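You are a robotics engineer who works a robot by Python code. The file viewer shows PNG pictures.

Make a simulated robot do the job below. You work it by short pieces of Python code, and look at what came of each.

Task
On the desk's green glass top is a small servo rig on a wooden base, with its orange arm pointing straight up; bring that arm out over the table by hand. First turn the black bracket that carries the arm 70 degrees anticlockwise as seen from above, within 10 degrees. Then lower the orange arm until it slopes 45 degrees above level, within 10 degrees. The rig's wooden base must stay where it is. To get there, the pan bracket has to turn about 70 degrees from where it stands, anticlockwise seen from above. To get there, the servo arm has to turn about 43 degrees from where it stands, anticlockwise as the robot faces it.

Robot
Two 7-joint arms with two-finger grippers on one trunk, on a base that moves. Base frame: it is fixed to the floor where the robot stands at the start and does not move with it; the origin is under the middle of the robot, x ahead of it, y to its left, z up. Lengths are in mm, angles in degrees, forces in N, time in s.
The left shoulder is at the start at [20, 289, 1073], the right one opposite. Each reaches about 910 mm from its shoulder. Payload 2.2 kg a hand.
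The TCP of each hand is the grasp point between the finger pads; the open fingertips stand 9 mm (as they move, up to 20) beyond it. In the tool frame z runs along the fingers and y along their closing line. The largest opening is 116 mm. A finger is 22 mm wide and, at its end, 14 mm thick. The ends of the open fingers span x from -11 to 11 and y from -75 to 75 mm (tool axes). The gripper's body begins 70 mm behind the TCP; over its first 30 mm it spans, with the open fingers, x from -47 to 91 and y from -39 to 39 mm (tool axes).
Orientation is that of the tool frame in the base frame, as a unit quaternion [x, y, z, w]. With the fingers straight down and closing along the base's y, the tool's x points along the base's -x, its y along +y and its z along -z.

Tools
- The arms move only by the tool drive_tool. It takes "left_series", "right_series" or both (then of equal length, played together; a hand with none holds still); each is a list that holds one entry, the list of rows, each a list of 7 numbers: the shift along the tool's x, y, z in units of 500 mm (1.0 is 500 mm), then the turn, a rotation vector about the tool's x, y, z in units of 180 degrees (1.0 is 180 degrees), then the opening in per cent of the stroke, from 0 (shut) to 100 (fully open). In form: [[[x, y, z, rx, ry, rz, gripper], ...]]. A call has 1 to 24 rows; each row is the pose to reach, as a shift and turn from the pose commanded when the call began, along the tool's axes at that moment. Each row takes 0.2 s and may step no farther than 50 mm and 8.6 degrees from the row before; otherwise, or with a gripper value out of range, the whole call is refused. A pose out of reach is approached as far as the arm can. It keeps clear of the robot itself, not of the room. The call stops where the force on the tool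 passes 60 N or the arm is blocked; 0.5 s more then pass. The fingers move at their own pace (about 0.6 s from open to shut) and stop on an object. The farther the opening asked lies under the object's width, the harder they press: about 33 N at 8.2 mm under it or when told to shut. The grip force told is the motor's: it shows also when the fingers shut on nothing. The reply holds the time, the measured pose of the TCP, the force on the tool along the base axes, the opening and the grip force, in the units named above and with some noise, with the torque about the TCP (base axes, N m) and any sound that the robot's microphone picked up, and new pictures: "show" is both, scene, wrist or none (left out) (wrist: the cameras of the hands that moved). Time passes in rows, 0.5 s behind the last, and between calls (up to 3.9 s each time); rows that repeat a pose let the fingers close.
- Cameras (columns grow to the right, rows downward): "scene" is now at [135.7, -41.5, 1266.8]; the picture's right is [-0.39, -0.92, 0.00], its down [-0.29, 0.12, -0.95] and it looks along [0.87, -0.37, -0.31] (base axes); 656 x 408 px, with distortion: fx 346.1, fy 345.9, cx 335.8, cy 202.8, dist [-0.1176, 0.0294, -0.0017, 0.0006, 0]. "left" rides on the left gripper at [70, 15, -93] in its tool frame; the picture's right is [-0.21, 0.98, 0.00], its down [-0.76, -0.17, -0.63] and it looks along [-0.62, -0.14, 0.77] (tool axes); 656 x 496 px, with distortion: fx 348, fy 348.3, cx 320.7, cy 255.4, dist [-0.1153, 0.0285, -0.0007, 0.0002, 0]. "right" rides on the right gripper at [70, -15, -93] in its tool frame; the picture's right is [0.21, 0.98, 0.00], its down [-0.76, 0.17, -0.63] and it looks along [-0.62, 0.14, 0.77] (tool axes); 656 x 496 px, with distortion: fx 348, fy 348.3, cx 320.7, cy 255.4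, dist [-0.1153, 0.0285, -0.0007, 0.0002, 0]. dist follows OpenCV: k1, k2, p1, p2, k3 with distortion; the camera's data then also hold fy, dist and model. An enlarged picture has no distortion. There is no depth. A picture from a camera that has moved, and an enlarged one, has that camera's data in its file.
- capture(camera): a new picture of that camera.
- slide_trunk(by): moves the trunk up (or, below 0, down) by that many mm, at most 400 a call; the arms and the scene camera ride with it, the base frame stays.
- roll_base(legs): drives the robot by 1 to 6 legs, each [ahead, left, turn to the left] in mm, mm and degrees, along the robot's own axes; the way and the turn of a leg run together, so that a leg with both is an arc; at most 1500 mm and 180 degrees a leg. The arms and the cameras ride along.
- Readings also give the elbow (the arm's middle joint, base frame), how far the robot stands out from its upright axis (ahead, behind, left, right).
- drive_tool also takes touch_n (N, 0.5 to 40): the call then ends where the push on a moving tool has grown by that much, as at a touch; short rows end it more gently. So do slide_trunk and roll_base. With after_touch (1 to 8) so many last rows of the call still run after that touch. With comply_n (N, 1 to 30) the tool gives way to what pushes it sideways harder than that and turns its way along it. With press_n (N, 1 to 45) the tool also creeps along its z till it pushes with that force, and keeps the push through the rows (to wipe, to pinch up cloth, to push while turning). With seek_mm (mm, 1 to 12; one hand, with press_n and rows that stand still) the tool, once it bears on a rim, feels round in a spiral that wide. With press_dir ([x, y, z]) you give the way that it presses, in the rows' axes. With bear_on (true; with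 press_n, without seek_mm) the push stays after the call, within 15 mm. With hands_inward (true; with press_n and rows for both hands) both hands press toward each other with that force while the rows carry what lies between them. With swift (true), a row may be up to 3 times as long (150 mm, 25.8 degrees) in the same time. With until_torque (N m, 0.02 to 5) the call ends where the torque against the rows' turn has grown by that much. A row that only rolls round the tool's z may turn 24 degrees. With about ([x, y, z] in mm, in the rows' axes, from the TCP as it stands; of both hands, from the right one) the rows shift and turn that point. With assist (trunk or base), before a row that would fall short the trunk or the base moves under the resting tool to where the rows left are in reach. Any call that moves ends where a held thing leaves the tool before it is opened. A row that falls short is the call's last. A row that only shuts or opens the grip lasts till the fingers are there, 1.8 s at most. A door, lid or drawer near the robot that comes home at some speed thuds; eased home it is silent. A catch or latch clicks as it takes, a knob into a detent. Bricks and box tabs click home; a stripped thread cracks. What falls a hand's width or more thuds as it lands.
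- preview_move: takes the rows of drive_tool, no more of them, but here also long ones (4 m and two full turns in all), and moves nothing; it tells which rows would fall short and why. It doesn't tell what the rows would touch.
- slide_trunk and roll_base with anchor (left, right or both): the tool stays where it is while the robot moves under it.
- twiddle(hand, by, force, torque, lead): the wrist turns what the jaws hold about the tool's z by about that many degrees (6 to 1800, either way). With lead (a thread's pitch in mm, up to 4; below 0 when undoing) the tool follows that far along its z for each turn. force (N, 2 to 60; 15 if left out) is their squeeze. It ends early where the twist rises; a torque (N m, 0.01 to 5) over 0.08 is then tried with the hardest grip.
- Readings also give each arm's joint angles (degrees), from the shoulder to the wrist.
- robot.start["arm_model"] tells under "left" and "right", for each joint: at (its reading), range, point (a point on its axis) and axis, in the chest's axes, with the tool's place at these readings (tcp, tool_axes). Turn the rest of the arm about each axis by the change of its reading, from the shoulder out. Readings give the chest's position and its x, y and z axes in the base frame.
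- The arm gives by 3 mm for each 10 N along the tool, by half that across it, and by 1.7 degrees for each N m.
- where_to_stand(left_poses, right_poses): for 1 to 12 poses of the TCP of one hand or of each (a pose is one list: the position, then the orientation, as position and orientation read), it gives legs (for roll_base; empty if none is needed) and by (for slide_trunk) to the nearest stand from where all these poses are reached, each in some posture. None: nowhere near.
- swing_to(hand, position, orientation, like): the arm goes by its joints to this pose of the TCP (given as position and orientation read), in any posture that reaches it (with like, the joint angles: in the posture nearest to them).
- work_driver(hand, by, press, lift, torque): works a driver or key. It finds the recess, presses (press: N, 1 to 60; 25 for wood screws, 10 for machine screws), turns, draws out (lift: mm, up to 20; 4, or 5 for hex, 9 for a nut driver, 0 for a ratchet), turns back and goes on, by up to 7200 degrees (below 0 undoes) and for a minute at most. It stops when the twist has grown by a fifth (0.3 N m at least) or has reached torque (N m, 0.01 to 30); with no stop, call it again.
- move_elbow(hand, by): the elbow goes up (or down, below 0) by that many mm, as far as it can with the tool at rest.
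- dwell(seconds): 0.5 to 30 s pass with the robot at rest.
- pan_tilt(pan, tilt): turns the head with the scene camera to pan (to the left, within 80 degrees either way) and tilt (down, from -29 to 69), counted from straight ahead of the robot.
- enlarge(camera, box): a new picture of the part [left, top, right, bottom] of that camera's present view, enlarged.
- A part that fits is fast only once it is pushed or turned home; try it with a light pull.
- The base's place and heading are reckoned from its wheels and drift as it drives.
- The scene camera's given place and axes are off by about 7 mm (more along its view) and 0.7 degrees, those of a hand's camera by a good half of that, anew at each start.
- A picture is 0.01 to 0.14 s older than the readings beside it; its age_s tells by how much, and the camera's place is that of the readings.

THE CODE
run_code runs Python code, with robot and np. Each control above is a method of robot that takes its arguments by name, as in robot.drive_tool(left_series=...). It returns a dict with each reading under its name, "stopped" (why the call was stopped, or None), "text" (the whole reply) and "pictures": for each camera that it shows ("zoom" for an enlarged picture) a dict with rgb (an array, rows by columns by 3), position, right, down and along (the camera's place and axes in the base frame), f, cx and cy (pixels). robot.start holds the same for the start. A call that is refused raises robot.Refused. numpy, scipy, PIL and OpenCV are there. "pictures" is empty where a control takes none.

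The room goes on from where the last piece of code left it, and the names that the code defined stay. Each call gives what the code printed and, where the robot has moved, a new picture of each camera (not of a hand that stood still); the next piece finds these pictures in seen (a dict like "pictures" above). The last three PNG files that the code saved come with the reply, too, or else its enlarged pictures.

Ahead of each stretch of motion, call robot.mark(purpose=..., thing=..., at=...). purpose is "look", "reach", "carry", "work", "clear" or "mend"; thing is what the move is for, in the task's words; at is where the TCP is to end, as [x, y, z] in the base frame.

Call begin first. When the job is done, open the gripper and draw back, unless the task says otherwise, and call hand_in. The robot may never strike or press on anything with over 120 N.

Request:
begin()

```text
The code runs in /workdir/runs/start0.
time: 0.0
left_position: [541.0, 69.2, 1075.6]
left_orientation: [0.0, 1.0, 0.001, -0.001]
left_wrist_force: [-0.7, -0.7, -0.4]
left_moment: [-0.01, -0.02, 0.02]
left_width: 114.3
left_gripper_force: 0.1
left_joint angles: [145.1, -6.7, 28.2, 72.8, -11.3, -73.3, 30.3]
left_elbow: [248.1, 233.8, 1350.4]
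right_position: [394.1, -357.9, 1025.5]
right_orientation: [0.0, 1.0, 0.001, -0.002]
right_wrist_force: [0.3, -0.2, 0.1]
right_moment: [0.0, -0.02, -0.02]
right_width: 114.4
right_gripper_force: 0.1
right_joint angles: [169.2, -0.3, -11.8, 119.0, 3.3, -50.4, -13.6]
right_elbow: [115.0, -290.3, 1424.6]
trunk travel left (down, up): [-216.0, 274.0]
robot x, y, heading: [-1.0, 0.8, -0.0]
stands out: [595.0, 306.0, 351.0, 434.0]
chest position: [4.1, -1.4, 1072.5]
chest axes: [[1.0, 0.0, -0.0036], [0.0, 1.0, 0.0013], [0.0036, -0.0013, 1.0]]
head pan, tilt: [-23.2, 17.9]
at 0 s; pictures: scene, right, left
```

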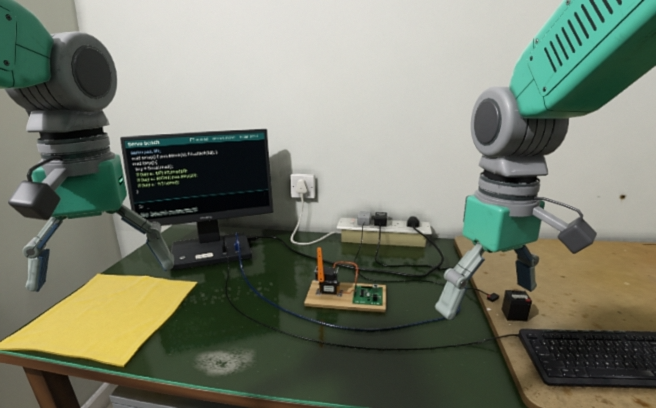

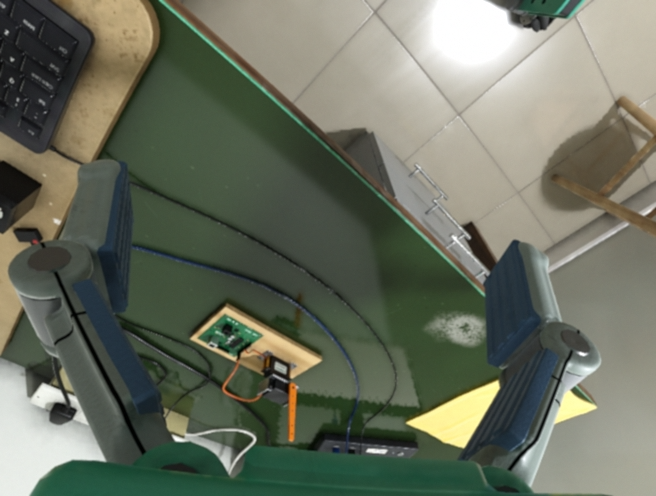

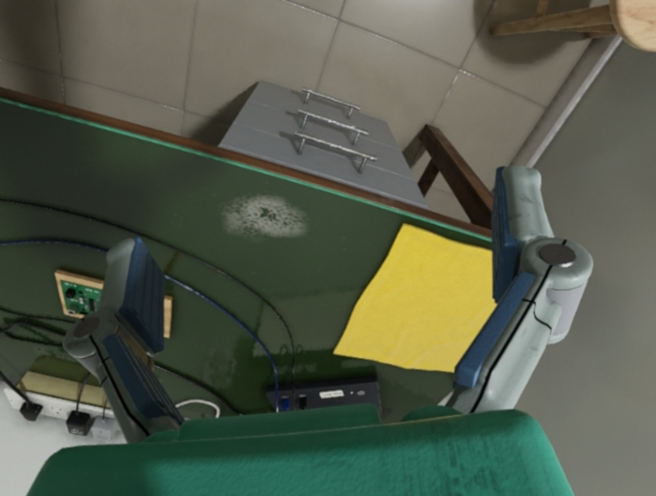

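```python
from PIL import Image
print(robot.start.keys())
print(robot.start['arm_model'])
for k,v in robot.start['pictures'].items():
    print(k,{a:b for a,b in v.items() if a!='rgb'})
z1=robot.enlarge(camera='scene',box=[290,235,400,325])
z2=robot.enlarge(camera='right',box=[180,290,340,450])
for z in (z1,z2):
    p=z['pictures']['zoom'];print(p['rgb'].shape,{a:b for a,b in p.items() if a!='rgb'})
```

```text
dict_keys(['stopped', 'text', 'time', 'left_position', 'left_orientation', 'left_wrist_force', 'left_moment', 'left_width', 'left_gripper_force', 'left_joint angles', 'left_elbow', 'right_position', 'right_orientation', 'right_wrist_force', 'right_moment', 'right_width', 'right_gripper_force', 'right_joint angles', 'right_elbow', 'trunk travel left (down, up)', 'robot x, y, heading', 'stands out', 'chest position', 'chest axes', 'head pan, tilt', 'pictures', 'arm_model'])
{'left': {'at': [145.05, -6.65, 28.24, 72.8, -11.33, -73.35, 30.28], 'range': [[-66.0, 170.0], [-23.0, 147.0], [-147.0, 147.0], [2.0, 144.0], [-164.0, 164.0], [-115.0, 115.0], [-172.0, 172.0]], 'point': [[16.2, 217.0, 0.8], [16.2, 290.0, 0.7], [78.0, 277.5, 89.9], [243.9, 233.5, 280.8], [343.5, 182.4, 280.0], [533.0, 71.9, 215.9], [533.3, 71.8, 160.9]], 'axis': [[0.0, -1.0, 0.0013], [-0.8217, 0.0008, 0.5699], [-0.5661, 0.1148, -0.8163], [0.447, 0.8748, -0.187], [-0.8291, 0.4836, 0.2807], [-0.5043, -0.8635, -0.0016], [-0.0061, 0.0017, 1.0]], 'slides': [False, False, False, False, False, False, False], 'tcp': [534.2, 71.6, 8.3], 'tool_axes': [[-1.0, 0.0, -0.0061], [0.0, 1.0, -0.0017], [0.0061, -0.0017, -1.0]]}, 'right': {'at': [169.21, -0.34, -11.8, 118.97, 3.29, -50.43, -13.63], 'range': [[-66.0, 170.0], [-23.0, 147.0], [-147.0, 147.0], [2.0, 144.0], [-164.0, 164.0], [-115.0, 115.0], [-172.0, 172.0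]], 'point': [[16.2, -214.2, 1.4], [16.2, -287.2, 1.5], [36.2, -286.4, 108.8], [113.1, -290.9, 353.7], [213.7, -313.5, 309.9], [385.8, -355.2, 165.5], [386.1, -355.3, 110.5]], 'axis': [[0.0, -1.0, 0.0013], [0.983, -0.0002, -0.1837], [0.1837, 0.0072, 0.983], [0.2, 0.9788, -0.0446], [0.753, -0.1826, -0.6321], [-0.2357, -0.9718, 0.0], [0.0061, -0.0015, -1.0]], 'slides': [False, False, False, False, False, False, False], 'tcp': [387.0, -355.5, -42.1], 'tool_axes': [[-1.0, 0.0, -0.0061], [0.0, 1.0, -0.0015], [0.0061, -0.0015, -1.0]]}}
scene {'position': array([ 135.7,  -41.5, 1266.8]), 'right': array([-3.936e-01, -9.193e-01,  2.000e-04]), 'down': array([-0.2856,  0.1221, -0.9505]), 'along': array([ 0.8738, -0.3742, -0.3106]), 'f': 346.1, 'cx': 335.8, 'cy': 202.8, 'fy': 345.9, 'dist': array([-0.1176,  0.0294, -0.0017,  0.0006,  0.    ]), 'model': 'radial', 'age_s': 0.049}
right {'position': array([ 324.3, -373.8, 1119.6]), 'right': array([-0.2151,  0.9766,  0.0023]), 'down': array([0.7567, 0.1651, 0.6326]), 'along': array([ 0.6173,  0.1378, -0.7745]), 'f': 348.0, 'cx': 320.7, 'cy': 255.4, 'fy': 348.3, 'dist': array([-0.1153,  0.0285, -0.0007,  0.0002,  0.    ]), 'model': 'radial', 'age_s': 0.038}
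left {'position': array([ 472.1,   84.6, 1169.9]), 'right': array([0.2159, 0.9764, 0.0014]), 'down': array([ 0.7567, -0.1682,  0.6319]), 'along': array([ 0.6172, -0.1354, -0.7751]), 'f': 348.0, 'cx': 320.7, 'cy': 255.4, 'fy': 348.3, 'dist': array([-0.1153,  0.0285, -0.0007,  0.0002,  0.    ]), 'model': 'radial', 'age_s': 0.028}
(412, 656, 3) {'position': array([ 135.7,  -41.5, 1266.8]), 'right': array([-3.936e-01, -9.193e-01,  2.000e-04]), 'down': array([-0.2856,  0.1221, -0.9505]), 'along': array([ 0.8738, -0.3742, -0.3106]), 'f': 1538.0, 'cx': 286.2, 'cy': -143.4, 'age_s': 0.049}
(502, 656, 3) {'position': array([ 324.3, -373.8, 1119.6]), 'right': array([-0.2151,  0.9766,  0.0023]), 'down': array([0.7567, 0.1651, 0.6326]), 'along': array([ 0.6173,  0.1378, -0.7745]), 'f': 1019.9, 'cx': 516.7, 'cy': -101.5, 'age_s': 0.038}
at 0 s; pictures: 002_zoom.png, 003_zoom.png
```

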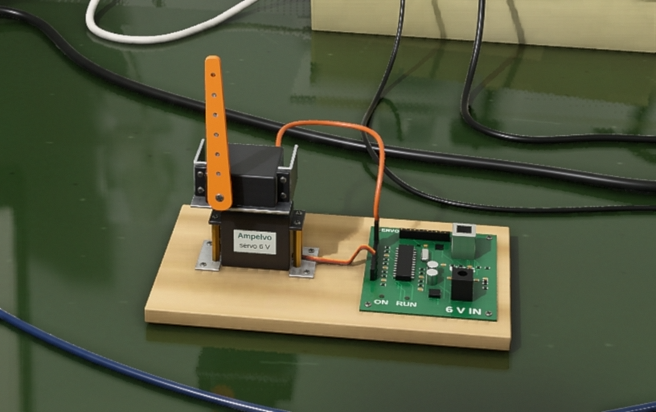

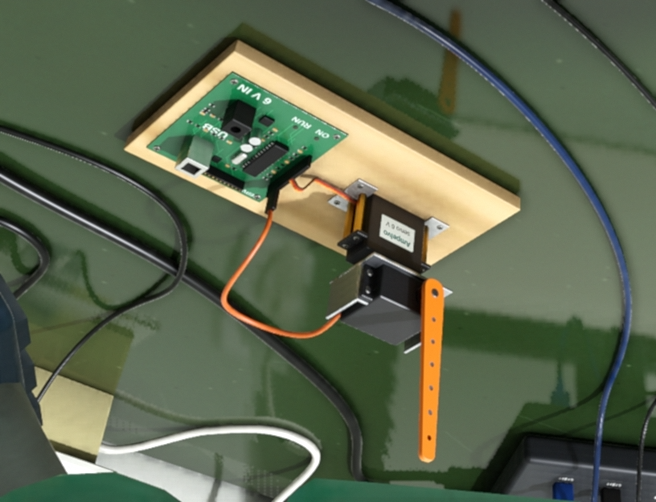

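```python
z3=robot.enlarge(camera='scene',box=[305,243,360,300])
z4=robot.enlarge(camera='right',box=[250,345,315,448])
z5=robot.enlarge(camera='left',box=[40,250,200,420])
for z in (z3,z4,z5):
    p=z['pictures']['zoom'];print(p['rgb'].shape,{a:b for a,b in p.items() if a!='rgb'})
```

```text
(412, 656, 3) {'position': array([ 135.7,  -41.5, 1266.8]), 'right': array([-3.936e-01, -9.193e-01,  2.000e-04]), 'down': array([-0.2856,  0.1221, -0.9505]), 'along': array([ 0.8738, -0.3742, -0.3106]), 'f': 2450.4, 'cx': 351.7, 'cy': -285.3, 'age_s': 0.049}
(502, 656, 3) {'position': array([ 324.3, -373.8, 1119.6]), 'right': array([-0.2151,  0.9766,  0.0023]), 'down': array([0.7567, 0.1651, 0.6326]), 'along': array([ 0.6173,  0.1378, -0.7745]), 'f': 1582.5, 'cx': 508.5, 'cy': -410.7, 'age_s': 0.038}
(502, 656, 3) {'position': array([ 472.1,   84.6, 1169.9]), 'right': array([0.2159, 0.9764, 0.0014]), 'down': array([ 0.7567, -0.1682,  0.6319]), 'along': array([ 0.6172, -0.1354, -0.7751]), 'f': 934.2, 'cx': 907.0, 'cy': 14.9, 'age_s': 0.028}
at 0 s; pictures: 004_zoom.png, 005_zoom.png, 006_zoom.png
```

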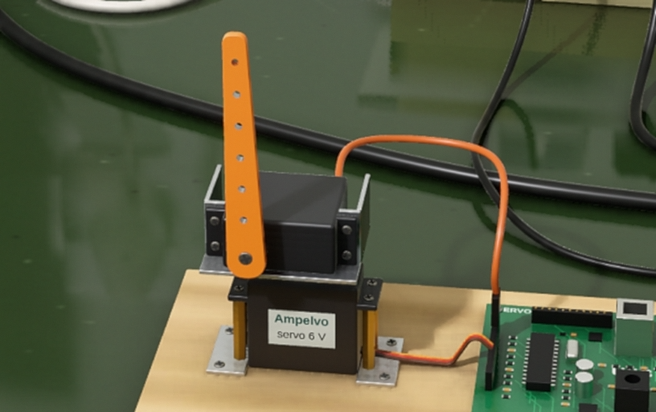

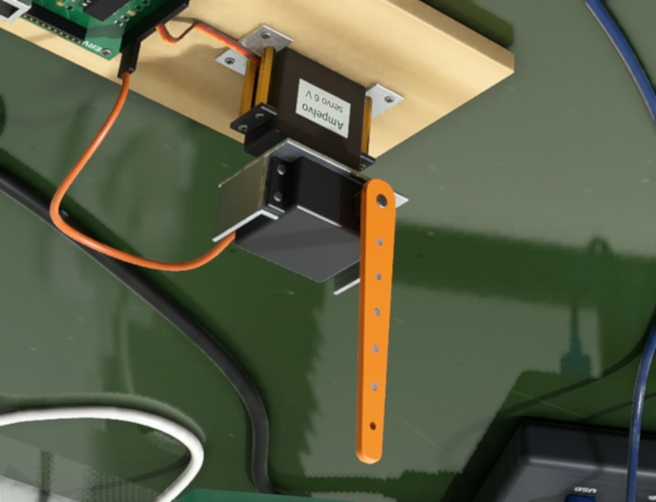

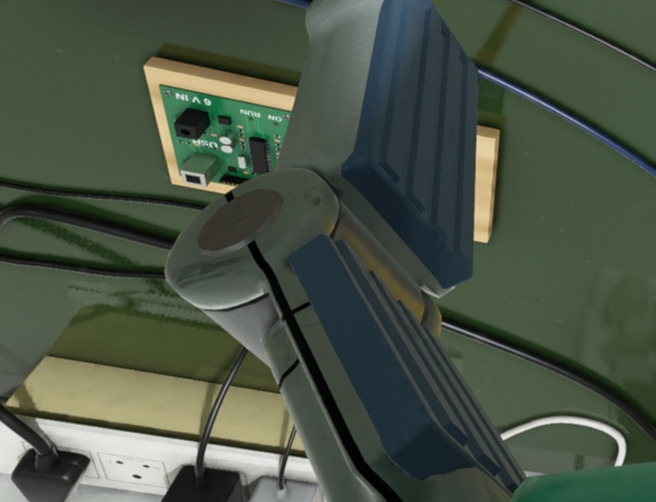

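```python
import cv2
from scipy.spatial.transform import Rotation as R
def P(z): return z['pictures']['zoom']
def ray(p,uv):
    u,v=uv
    if 'dist' in p:
        K=np.array([[p['f'],0,p['cx']],[0,p.get('fy',p['f']),p['cy']],[0,0,1]])
        x,y=cv2.undistortPoints(np.array([[[u,v]]],float),K,np.array(p['dist']))[0,0]
    else:
        x=(u-p['cx'])/p['f'];y=(v-p['cy'])/p['f']
    d=np.array(p['along'])+x*np.array(p['right'])+y*np.array(p['down'])
    return np.array(p['position'],float),d/np.linalg.norm(d)
def tri(*obs):
    A=np.zeros((3,3));b=np.zeros(3);rs=[ray(p,uv) for p,uv in obs]
    for o,d in rs:
        M=np.eye(3)-np.outer(d,d);A+=M;b+=M@o
    X=np.linalg.solve(A,b)
    return X,[round(float(np.linalg.norm(np.cross(X-o,d))),1) for o,d in rs]
def onz(p,uv,z):
    o,d=ray(p,uv);return o+d*(z-o[2])/d[2]
def proj(p,X):
    X=np.atleast_2d(X)-p['position'];x=X@p['right']/(X@p['along']);y=X@p['down']/(X@p['along'])
    if 'dist' in p:
        k1,k2,p1,p2,k3=p['dist'];r2=x*x+y*y;s=1+k1*r2+k2*r2*r2
        x,y=x*s+2*p1*x*y+p2*(r2+2*x*x),y*s+p1*(r2+2*y*y)+2*p2*x*y
    return np.c_[x*p['f']+p['cx'],y*p.get('fy',p['f'])+p['cy']]
np.set_printoptions(precision=1,suppress=True)
pts={'hub':((246,259),(382,201)),'tophole':((234.5,62),(373,426)),'h1':((243.5,220),(380,243)),'h3':((240,158),(377,312)),
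'footFL':((219,366),(387,99)),'footFR':((384,377),(266,36)),'plateFL':((200,270),(409,200)),'plateFR':((356,280),(286,141)),
'RwallTopBack':((368,175),(215,239)),'RwallTopFront':((359,210),(265,210)),'LwallTopBack':((219,166),(335,292)),'servoTopFR':((333,224),(296,207)),'scrR1':((346,230),(279,196)),'scrR2':((346,256),(281,169))}
for k,(a,b) in pts.items(): print(k,*tri((P(z3),a),(P(z4),b)))
for k,(a,b) in {'FL':((145,309),(521,209)),'FR':((511,337),(237,53)),'BR':((510,227),(124,149)),'FLb':((146,322),(520,196)),'FRb':((510,350),(238,41))}.items(): print(k,*tri((P(z1),a),(P(z2),b)))
def big(z,name,box=None,s=3):
    im=Image.fromarray(z['rgb'] if 'rgb' in z else P(z)['rgb'])
    if box: im=im.crop(box)
    im.resize((im.width*s,im.height*s),Image.BICUBIC).save(name)
big(z3,'a.png',(180,140,420,400),4);big(z4,'b.png',(190,10,430,310),4)
```

```text
hub [ 843.5 -304.4  821.5] [1.0, 1.0]
tophole [ 845.9 -302.3  896.8] [1.0, 1.0]
h1 [ 844.4 -304.1  836.6] [1.0, 1.0]
h3 [ 845.2 -303.5  860.4] [1.0, 1.0]
footFL [ 866.9 -301.9  765.4] [1.1, 1.1]
footFR [ 834.3 -353.2  766.7] [0.7, 0.7]
plateFL [ 858.4 -292.6  811.6] [0.8, 0.8]
plateFR [ 832.2 -341.4  810.2] [0.5, 0.5]
RwallTopBack [ 864.6 -360.1  831.4] [0.6, 0.6]
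RwallTopFront [ 838.7 -345.4  833.3] [0.2, 0.2]
LwallTopBack [ 893.5 -313.   830.9] [0.8, 0.8]
servoTopFR [ 837.6 -334.9  831.1] [0.6, 0.6]
scrR1 [ 840.3 -341.   826.1] [0.7, 0.7]
scrR2 [ 841.2 -341.4  815.3] [0.8, 0.8]
FL [ 837.6 -257.2  766. ] [0.7, 0.7]
FR [ 733.5 -428.2  767.7] [0.3, 0.3]
BR [ 831.8 -487.   764.5] [0.1, 0.1]
FLb [ 838.1 -257.7  757. ] [0.5, 0.5]
FRb [ 736.2 -429.7  757.4] [0.3, 0.3]
at 0 s; pictures: a.png, b.png
```

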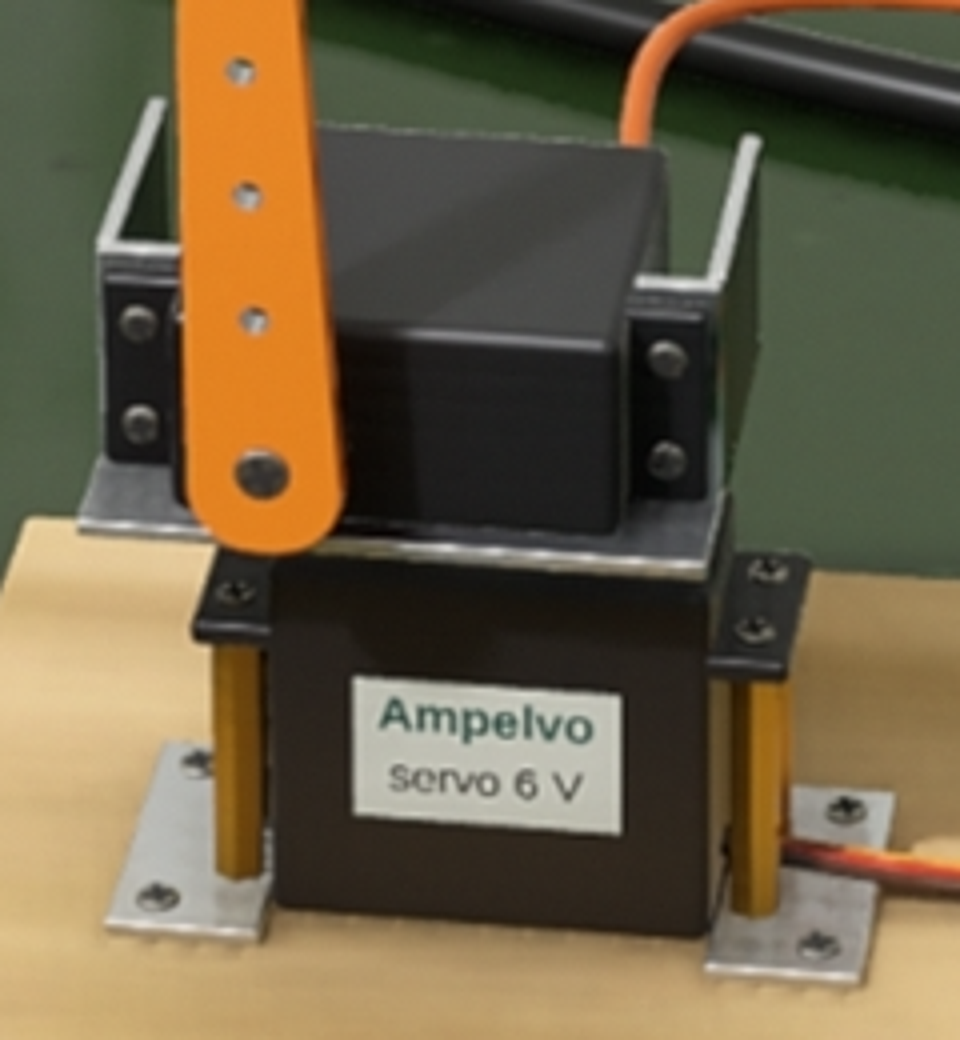

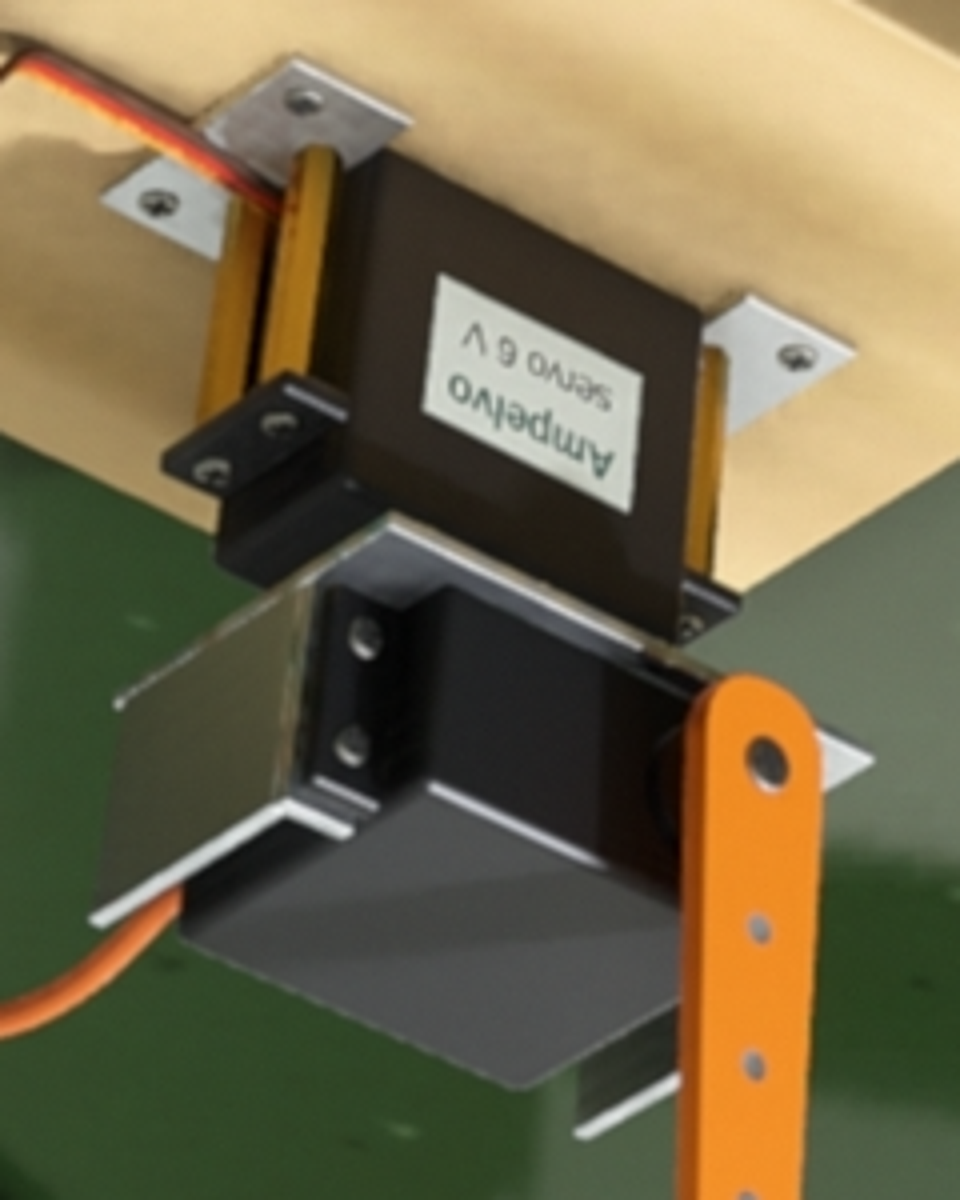

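```python
S=robot.start['pictures']
print('tip',tri((P(z3),(235,33)),(P(z4),(369,460))))
print('edge right cam',[onz(S['right'],uv,756) for uv in [(178,0),(330,137),(486,280)]])
print('edge left cam',[onz(S['left'],uv,756) for uv in [(0,88),(220,148),(490,228)]])
print('edge scene',[onz(S['scene'],uv,756) for uv in [(0,353),(150,381),(290,406)]])
print('wood desk',[onz(S['right'],uv,775) for uv in [(150,0),(158,30),(105,140)]])
print('wall base',[onz(S['scene'],uv,756) for uv in [(300,232),(445,238)]])
print('monitor base',[onz(S['scene'],uv,756) for uv in [(172,270),(252,260)]])
print('cable top',tri((P(z1),(330,123)),(P(z2),(255,326))), tri((P(z3),(341,175)),(P(z4),(234,236))))
def ori(yaw,tilt):
    # yaw: heading of "away" direction v; tilt>0: hand leans away (fingers point toward robot)
    R0=R.from_quat([0,1,0,0])
    return R.from_euler('z',yaw,degrees=True)*R.from_euler('y',tilt,degrees=True)*R0
print(ori(0,15).as_matrix().round(2).tolist())
C=np.array([866,-327,833.])
for tilt in (0,10,15,20):
    poses=[list(C)+list(ori(y,tilt).as_quat()) for y in (-29,6,41)]+[list(C+[0,0,100])+list(ori(y,tilt).as_quat()) for y in (-29,41)]
    poses=[[float(a) for a in p] for p in poses]
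    for h in ('left','right'):
        r=robot.where_to_stand(**{h+'_poses':poses});print(tilt,h,r['text'] if r else r)
```

```text
tip (array([ 846.5, -302.9,  907.1]), [0.8, 0.8])
edge right cam [array([ 356.6, -495.1,  756. ]), array([ 452.9, -334.5,  756. ]), array([607.9, -60.8, 756. ])]
edge left cam [array([ 468.6, -305. ,  756. ]), array([606.1, -73. , 756. ]), array([805.1, 268.4, 756. ])]
edge scene [array([899.8, 411.8, 756. ]), array([711.6,  94. , 756. ]), array([ 564.9, -139.3,  756. ])]
wood desk [array([ 359. , -512.5,  775. ]), array([ 381. , -506.3,  775. ]), array([ 494.8, -567.4,  775. ])]
wall base [array([1298.7, -392.2,  756. ]), array([1033.7, -860.6,  756. ])]
monitor base [array([1162.4,   60.2,  756. ]), array([1138.8, -181.4,  756. ])]
cable top (array([ 902.6, -399.1,  820.1]), [1.4, 1.4]) (array([ 873.9, -353.5,  826.3]), [1.0, 1.0])
[[-0.97, 0.0, -0.26], [0.0, 1.0, 0.0], [0.26, 0.0, -0.97]]
0 left legs: [[300.0, -300.0, 0.0], [0.0, 0.0, -15.0]]
by: 0.0
0 right legs: [[300.0, 0.0, 0.0]]
by: 0.0
10 left legs: [[300.0, -375.0, 0.0], [0.0, 0.0, -15.0]]
by: 0.0
10 right legs: [[375.0, 0.0, 0.0]]
by: 0.0
15 left legs: [[300.0, -300.0, 0.0], [0.0, 0.0, -30.0]]
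by: 0.0
15 right legs: [[375.0, 0.0, 0.0]]
by: 0.0
20 left legs: [[300.0, -300.0, 0.0], [0.0, 0.0, -30.0]]
by: 0.0
20 right legs: [[375.0, 0.0, 0.0]]
by: 0.0
at 0 s; pictures: scene
```

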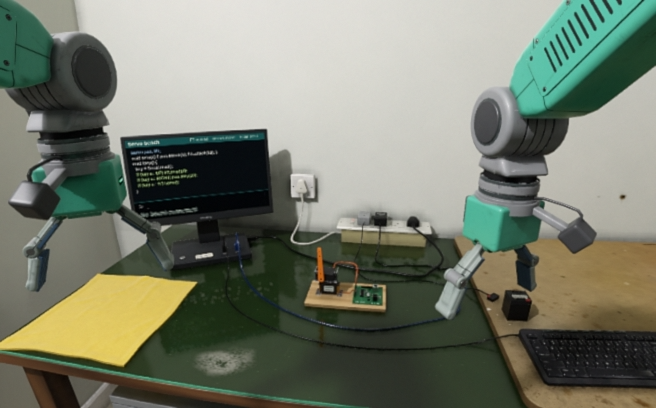

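```python
n=np.array([np.cos(np.radians(-30)),np.sin(np.radians(-30)),0]);l=np.array([-n[1],n[0],0])
def D(X): return np.array([X@n,X@l,X[2]])
print('rig',D(C))
print('drawer floor corners',[D(onz(S['left'],uv,10)) for uv in [(258,82),(388,122)]],D(onz(S['right'],(372,132),10)))
for a,b in [((302,89),(415,166)),((298,111),(434,201)),((294,134),(453,236))]:
    X,e=tri((S['left'],a),(S['right'],b));print('handle',D(X),e)
print('wheel',[onz(S['right'],uv,30) for uv in [(515,22),(545,28),(575,12)]])
print('stool',[onz(S['right'],uv,0) for uv in [(553,178),(620,100)]])
print('wood desk',D(np.array([381,-506,775.])))
z6=robot.enlarge(camera='right',box=[300,0,656,270])
z7=robot.enlarge(camera='scene',box=[115,120,285,230])
```

```text
rig [913.5 149.8 833. ]
drawer floor corners [array([660.1, 198. ,  10. ]), array([654.6, 636.9,  10. ])] [643.2 227.   10. ]
handle [598.6 331.6 185.3] [0.7, 0.7]
handle [596.5 331.1 390. ] [1.8, 1.8]
handle [594.3 330.9 538.2] [2.6, 2.6]
wheel [array([268.4, 165. ,  30. ]), array([258.3, 256.7,  30. ]), array([201.1, 317.8,  30. ])]
stool [array([674.2, 584.3,   0. ]), array([367.3, 642.2,   0. ])]
wood desk [ 583.  -247.7  775. ]
at 0 s; pictures: 016_zoom.png, 017_zoom.png
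```

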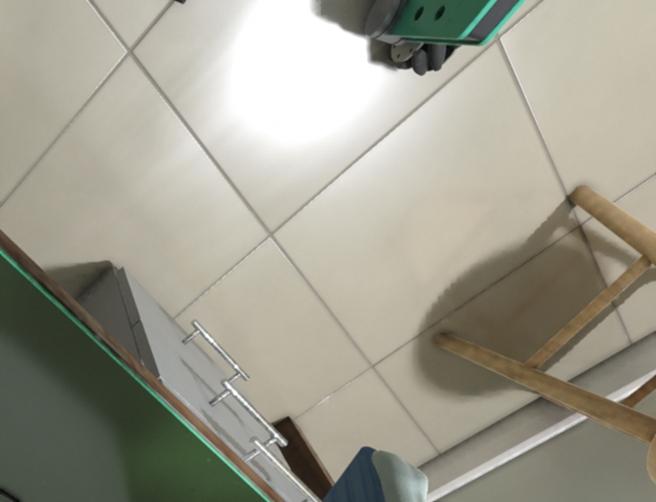

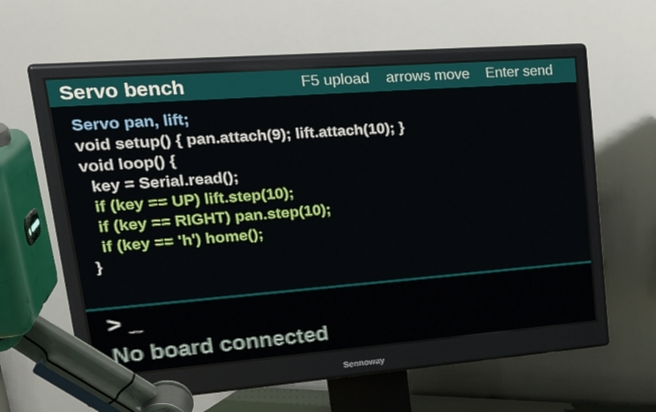

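```python
from scipy.spatial.transform import Slerp
def rel(p0,R0,p,Rt,g):
    d=R0.inv().apply(np.array(p)-p0)/500; rv=(R0.inv()*Rt).as_rotvec()/np.pi
    return [float(a) for a in list(d)+list(rv)+[g]]
def pose(r,h='right'): return np.array(r[h+'_position'],float),R.from_quat(r[h+'_orientation'])
p0,R0=pose(robot.start)
for tilt in (10,15,20):
    off=np.array([280,0,0.])
    seq=[(C+[0,0,110],ori(-29,tilt)),(C,ori(-29,tilt)),(C,ori(6,tilt)),(C,ori(41,tilt)),(C+[-20,-20,80],ori(41,tilt)),(C+[-80,40,50],ori(41,tilt))]
    rows=[rel(p0,R0,p-off,Rt,70) for p,Rt in seq]
    print(tilt,robot.preview_move(right_series=[rows])['text'])
```

```text
10 every row is in reach
15 every row is in reach
20 every row is in reach
at 0 s; pictures: scene
```

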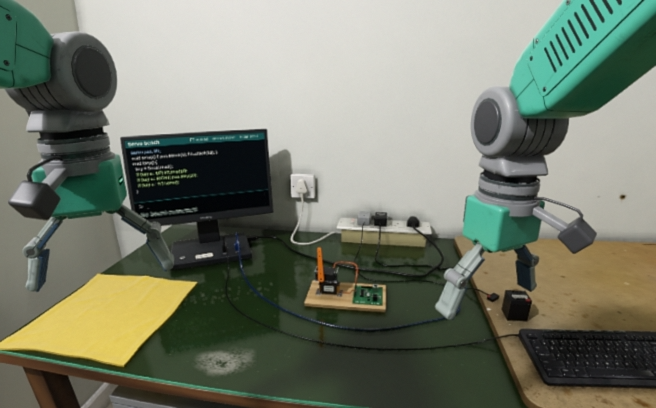

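```python
robot.mark(purpose='reach',thing='black bracket',at=[674,-358,1025])
r=robot.roll_base(legs=[[280,0,0]]);print(r['text'])
robot.mark(purpose='look',thing='servo rig',at=[674,-358,1025])
r=robot.pan_tilt(pan=-29,tilt=40);print(r['text'])
```

```text
time: 2.3
left_position: [829.2, 66.2, 1075.6]
left_orientation: [0.001, 1.0, 0.001, -0.001]
left_wrist_force: [1.1, -0.5, -0.6]
left_moment: [-0.01, 0.03, -0.02]
left_width: 114.3
left_gripper_force: 0.1
left_joint angles: [145.0, -6.7, 28.2, 72.7, -11.3, -73.5, 30.3]
left_elbow: [535.6, 227.1, 1352.3]
right_position: [679.8, -360.7, 1025.0]
right_orientation: [0.001, 1.0, 0.001, -0.003]
right_wrist_force: [0.2, -0.1, -0.6]
right_moment: [0.0, 0.01, -0.01]
right_width: 114.4
right_gripper_force: 0.1
right_joint angles: [169.2, -0.3, -11.8, 118.9, 3.3, -50.5, -13.7]
right_elbow: [404.0, -294.3, 1423.9]
trunk travel left (down, up): [-216.0, 274.0]
robot x, y, heading: [284.7, 1.5, -0.3]
stands out: [596.0, 310.0, 351.0, 434.0]
chest position: [290.1, -2.1, 1071.0]
chest axes: [[1.0, -0.001, -0.0041], [0.001, 1.0, 0.0014], [0.0041, -0.0014, 1.0]]
head pan, tilt: [-23.2, 17.9]
time: 3.6
left_position: [826.6, 65.2, 1075.5]
left_orientation: [0.001, 1.0, 0.001, -0.001]
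left_wrist_force: [-0.7, -0.3, -1.0]
left_moment: [0.01, 0.01, 0.0]
left_width: 114.3
left_gripper_force: 0.1
left_joint angles: [145.0, -6.7, 28.2, 72.7, -11.3, -73.4, 30.3]
left_elbow: [535.6, 227.1, 1352.3]
right_position: [679.0, -361.5, 1025.6]
right_orientation: [0.001, 1.0, 0.001, -0.002]
right_wrist_force: [-0.6, 0.1, -0.3]
right_moment: [0.0, 0.03, 0.01]
right_width: 114.4
right_gripper_force: 0.1
right_joint angles: [169.2, -0.3, -11.8, 118.9, 3.3, -50.5, -13.6]
right_elbow: [404.0, -294.3, 1423.9]
trunk travel left (down, up): [-216.0, 274.0]
robot x, y, heading: [284.6, 1.6, -0.3]
stands out: [595.0, 310.0, 351.0, 434.0]
chest position: [289.0, -4.0, 1072.1]
chest axes: [[1.0, -0.0011, -0.0036], [0.0011, 1.0, 0.0014], [0.0036, -0.0014, 1.0]]
head pan, tilt: [-28.9, 40.1]
at 4 s; pictures: scene, right, left
```

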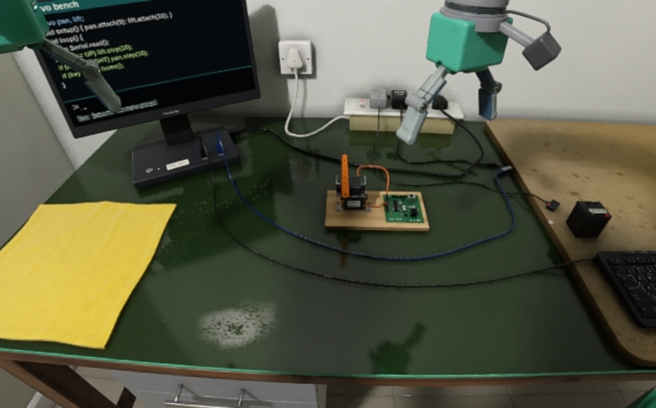

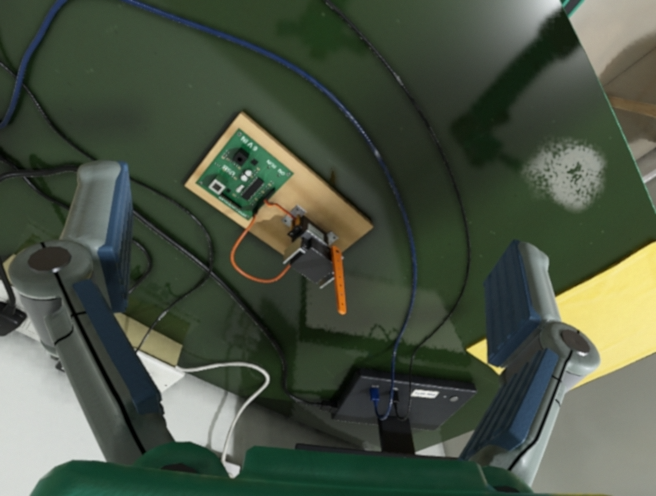

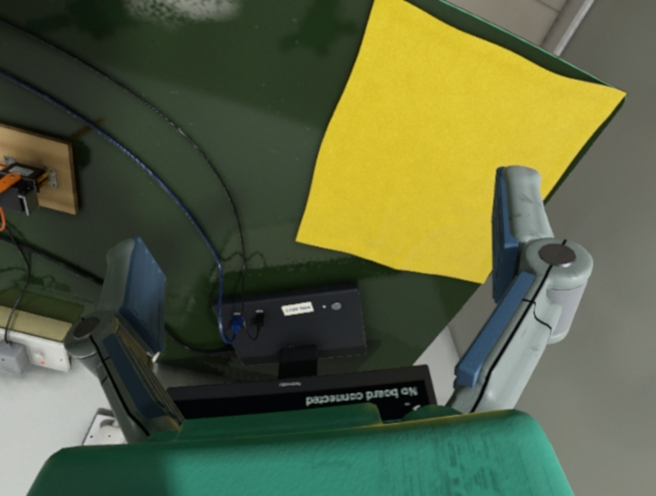

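```python
s1=robot.enlarge(camera='scene',box=[315,148,435,238])
r1=robot.enlarge(camera='right',box=[178,100,382,322])
s2=robot.enlarge(camera='scene',box=[325,151,380,220])
r2=robot.enlarge(camera='right',box=[270,200,360,320])
l2=robot.enlarge(camera='left',box=[0,120,95,230])
for nm,z in (('s2',s2),('r2',r2),('l2',l2)):
    big(z,nm+'.png',None,2);print({a:b for a,b in P(z).items() if a!='rgb'})
```

```text
{'position': array([ 408.2,  -48.1, 1229.1]), 'right': array([-0.5, -0.9,  0. ]), 'down': array([-0.6,  0.3, -0.8]), 'along': array([ 0.7, -0.4, -0.6]), 'f': 2056.8, 'cx': 228.2, 'cy': 308.8, 'age_s': 0.044}
{'position': array([ 610.1, -377.5, 1120.4]), 'right': array([-0.2,  1. ,  0. ]), 'down': array([0.8, 0.2, 0.6]), 'along': array([ 0.6,  0.1, -0.8]), 'f': 1447.6, 'cx': 351.8, 'cy': 231.3, 'age_s': 0.033}
{'position': array([ 758.5,   80.6, 1169.8]), 'right': array([0.2, 1. , 0. ]), 'down': array([ 0.8, -0.2,  0.6]), 'along': array([ 0.6, -0.1, -0.8]), 'f': 1416.8, 'cx': 1535.2, 'cy': 609.7, 'age_s': 0.023}
at 4 s; pictures: s2.png, r2.png, l2.png
```

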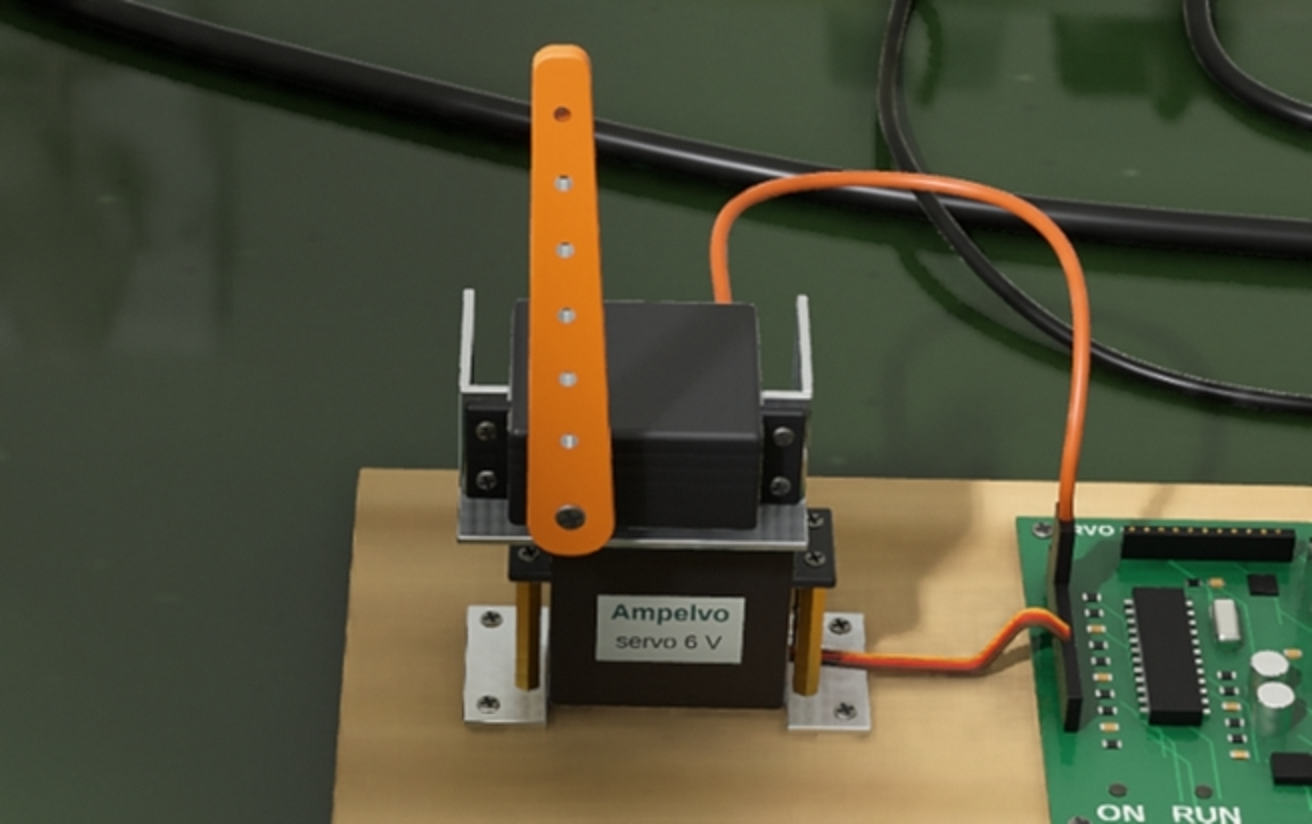

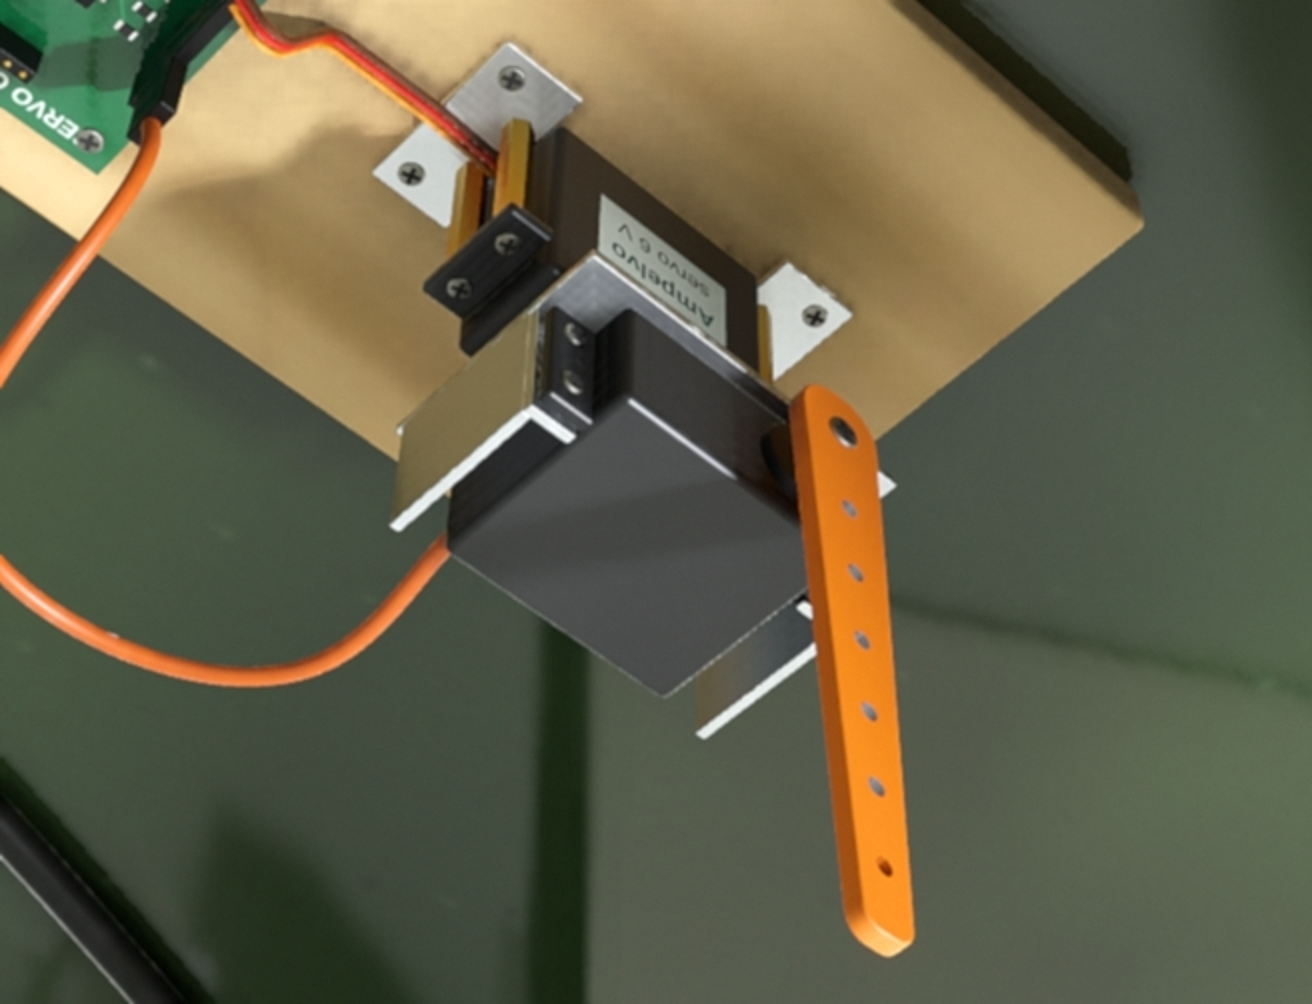

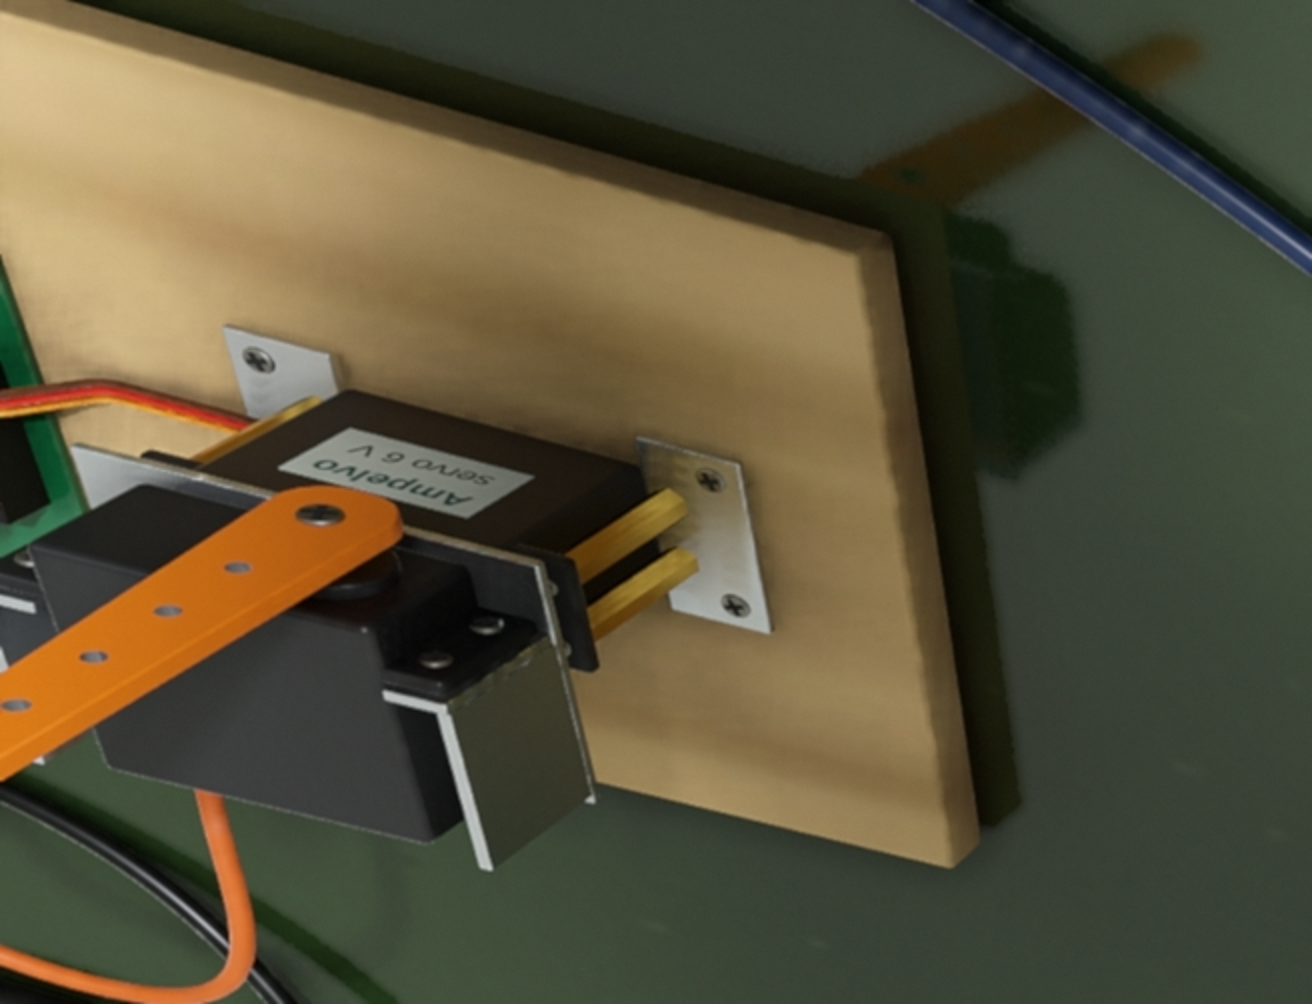

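```python
obs={ # scene, right, left in 2x px
'hub':((570,517),(843,431),(320,514)),
'h1':((569,441),(849,508),(237,568)),
'h2':((567.5,379),(855,573),(167,611)),
'h3':((566,315),(862,640),(93,657)),
'h4':((565,250),(869,711),(16,705)),
'h6':((562,114),(885,866),None),
'tip':((561,48),(880,945),None),
'fFL':((488,704),(814,316),(709,481)),
'fFR':((845,711),(511,78),(258,360)),
'fBL':((491,619),None,(734,606)),
'fBR':((840,625),(411,174),None),
'pFL':((457,538),(895,486),(539,564)),
'pFR':((807,544),(595,255),(75,447)),
'RwB':((803,296),(395,527),None),
'LwB':((468,290),(701,736),(486,868)),
'RwF':((811,399),(531,406),None),
'LwF':((460,393),None,(447,707)),
'sR1':((783,436),(573,381),None),
'sR2':((780,486),(573,334),None),
'sL1':((485,431),None,(435,660)),
'sL2':((486,481),None,(486,625)),
'svBR':((756,305),(447,549),(106,768)),
'svBL':((514,300),(664,696),(430,843)),
}
M={}
for k,v in obs.items():
    o=[(P(z),((uv[0]-.5)/2,(uv[1]-.5)/2)) for z,uv in zip((s2,r2,l2),v) if uv]
    M[k],e=tri(*o);print(k,M[k],e, tri(*o[:2])[0] if len(o)==3 else '', tri(*o[1:])[0] if len(o)==3 else '')
def hd(a,b): d=b-a;return round(float(np.degrees(np.arctan2(d[1],d[0]))),1),round(float(np.linalg.norm(d)),1)
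print(hd(M['fFR'],M['fFL']),hd(M['pFR'],M['pFL']),hd(M['svBR'],M['svBL']))
big(s1,'s1.png',None,2);big(r1,'r1.png',None,2)
```

```text
hub [ 839.7 -307.6  821.7] [1.4, 0.7, 0.9] [ 838.8 -307.8  823.1] [ 839.6 -307.5  820.6]
h1 [ 840.2 -307.3  836.6] [1.4, 0.5, 1.0] [ 839.3 -307.5  838.1] [ 840.1 -307.2  835.6]
h2 [ 840.4 -306.9  848.6] [1.4, 0.4, 1.1] [ 839.6 -307.1  850. ] [ 840.4 -306.7  847.6]
h3 [ 840.6 -306.5  860.6] [1.5, 0.3, 1.2] [ 839.8 -306.7  862.1] [ 840.5 -306.3  859.6]
h4 [ 840.8 -306.1  872.5] [1.5, 0.2, 1.4] [ 840.  -306.4  874. ] [ 840.8 -305.9  871.5]
h6 [ 840.5 -305.6  898.2] [0.6, 0.6]  
tip [ 842.3 -306.2  908.3] [0.6, 0.6]  
fFL [ 860.  -304.8  768.4] [1.0, 0.8, 0.4] [ 859.4 -304.9  769.3] [ 859.9 -304.9  767.6]
fFR [ 829.6 -356.7  767.5] [1.5, 1.2, 0.7] [ 828.2 -356.5  769.5] [ 829.5 -356.9  766.1]
fBL [ 878.5 -315.4  769.5] [0.8, 0.8]  
fBR [ 847.2 -367.9  769.6] [1.2, 1.2]  
pFL [ 855.  -295.8  811.5] [1.2, 0.3, 1.0] [ 854.5 -296.   812.6] [ 854.9 -295.7  810.5]
pFR [ 826.8 -344.1  810.7] [1.7, 0.9, 1.0] [ 825.1 -343.9  813.1] [ 826.8 -343.9  809.4]
RwB [ 858.9 -363.4  833.6] [0.9, 0.9]  
LwB [ 887.3 -316.   832.8] [1.3, 0.4, 1.4] [ 887.4 -316.3  833.5] [ 887.2 -316.1  831.8]
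RwF [ 835.2 -349.6  833.5] [0.8, 0.8]  
LwF [ 864.2 -301.2  832.8] [1.0, 1.0]  
sR1 [ 834.6 -344.5  828.1] [1.0, 1.0]  
sR2 [ 834.9 -344.8  817.7] [1.0, 1.0]  
sL1 [ 859.5 -303.1  827.6] [1.0, 1.0]  
sL2 [ 859.4 -303.3  817.5] [0.9, 0.9]  
svBR [ 862.7 -356.1  831. ] [1.5, 0.4, 1.2] [ 861.8 -356.1  832.6] [ 862.7 -356.1  829.9]
svBL [ 882.7 -322.2  831.2] [1.6, 0.5, 1.3] [ 882.8 -322.5  831.9] [ 882.5 -322.4  830.1]
(59.6, 60.2) (59.8, 55.9) (59.5, 39.3)
at 4 s; pictures: s1.png, r1.png
```

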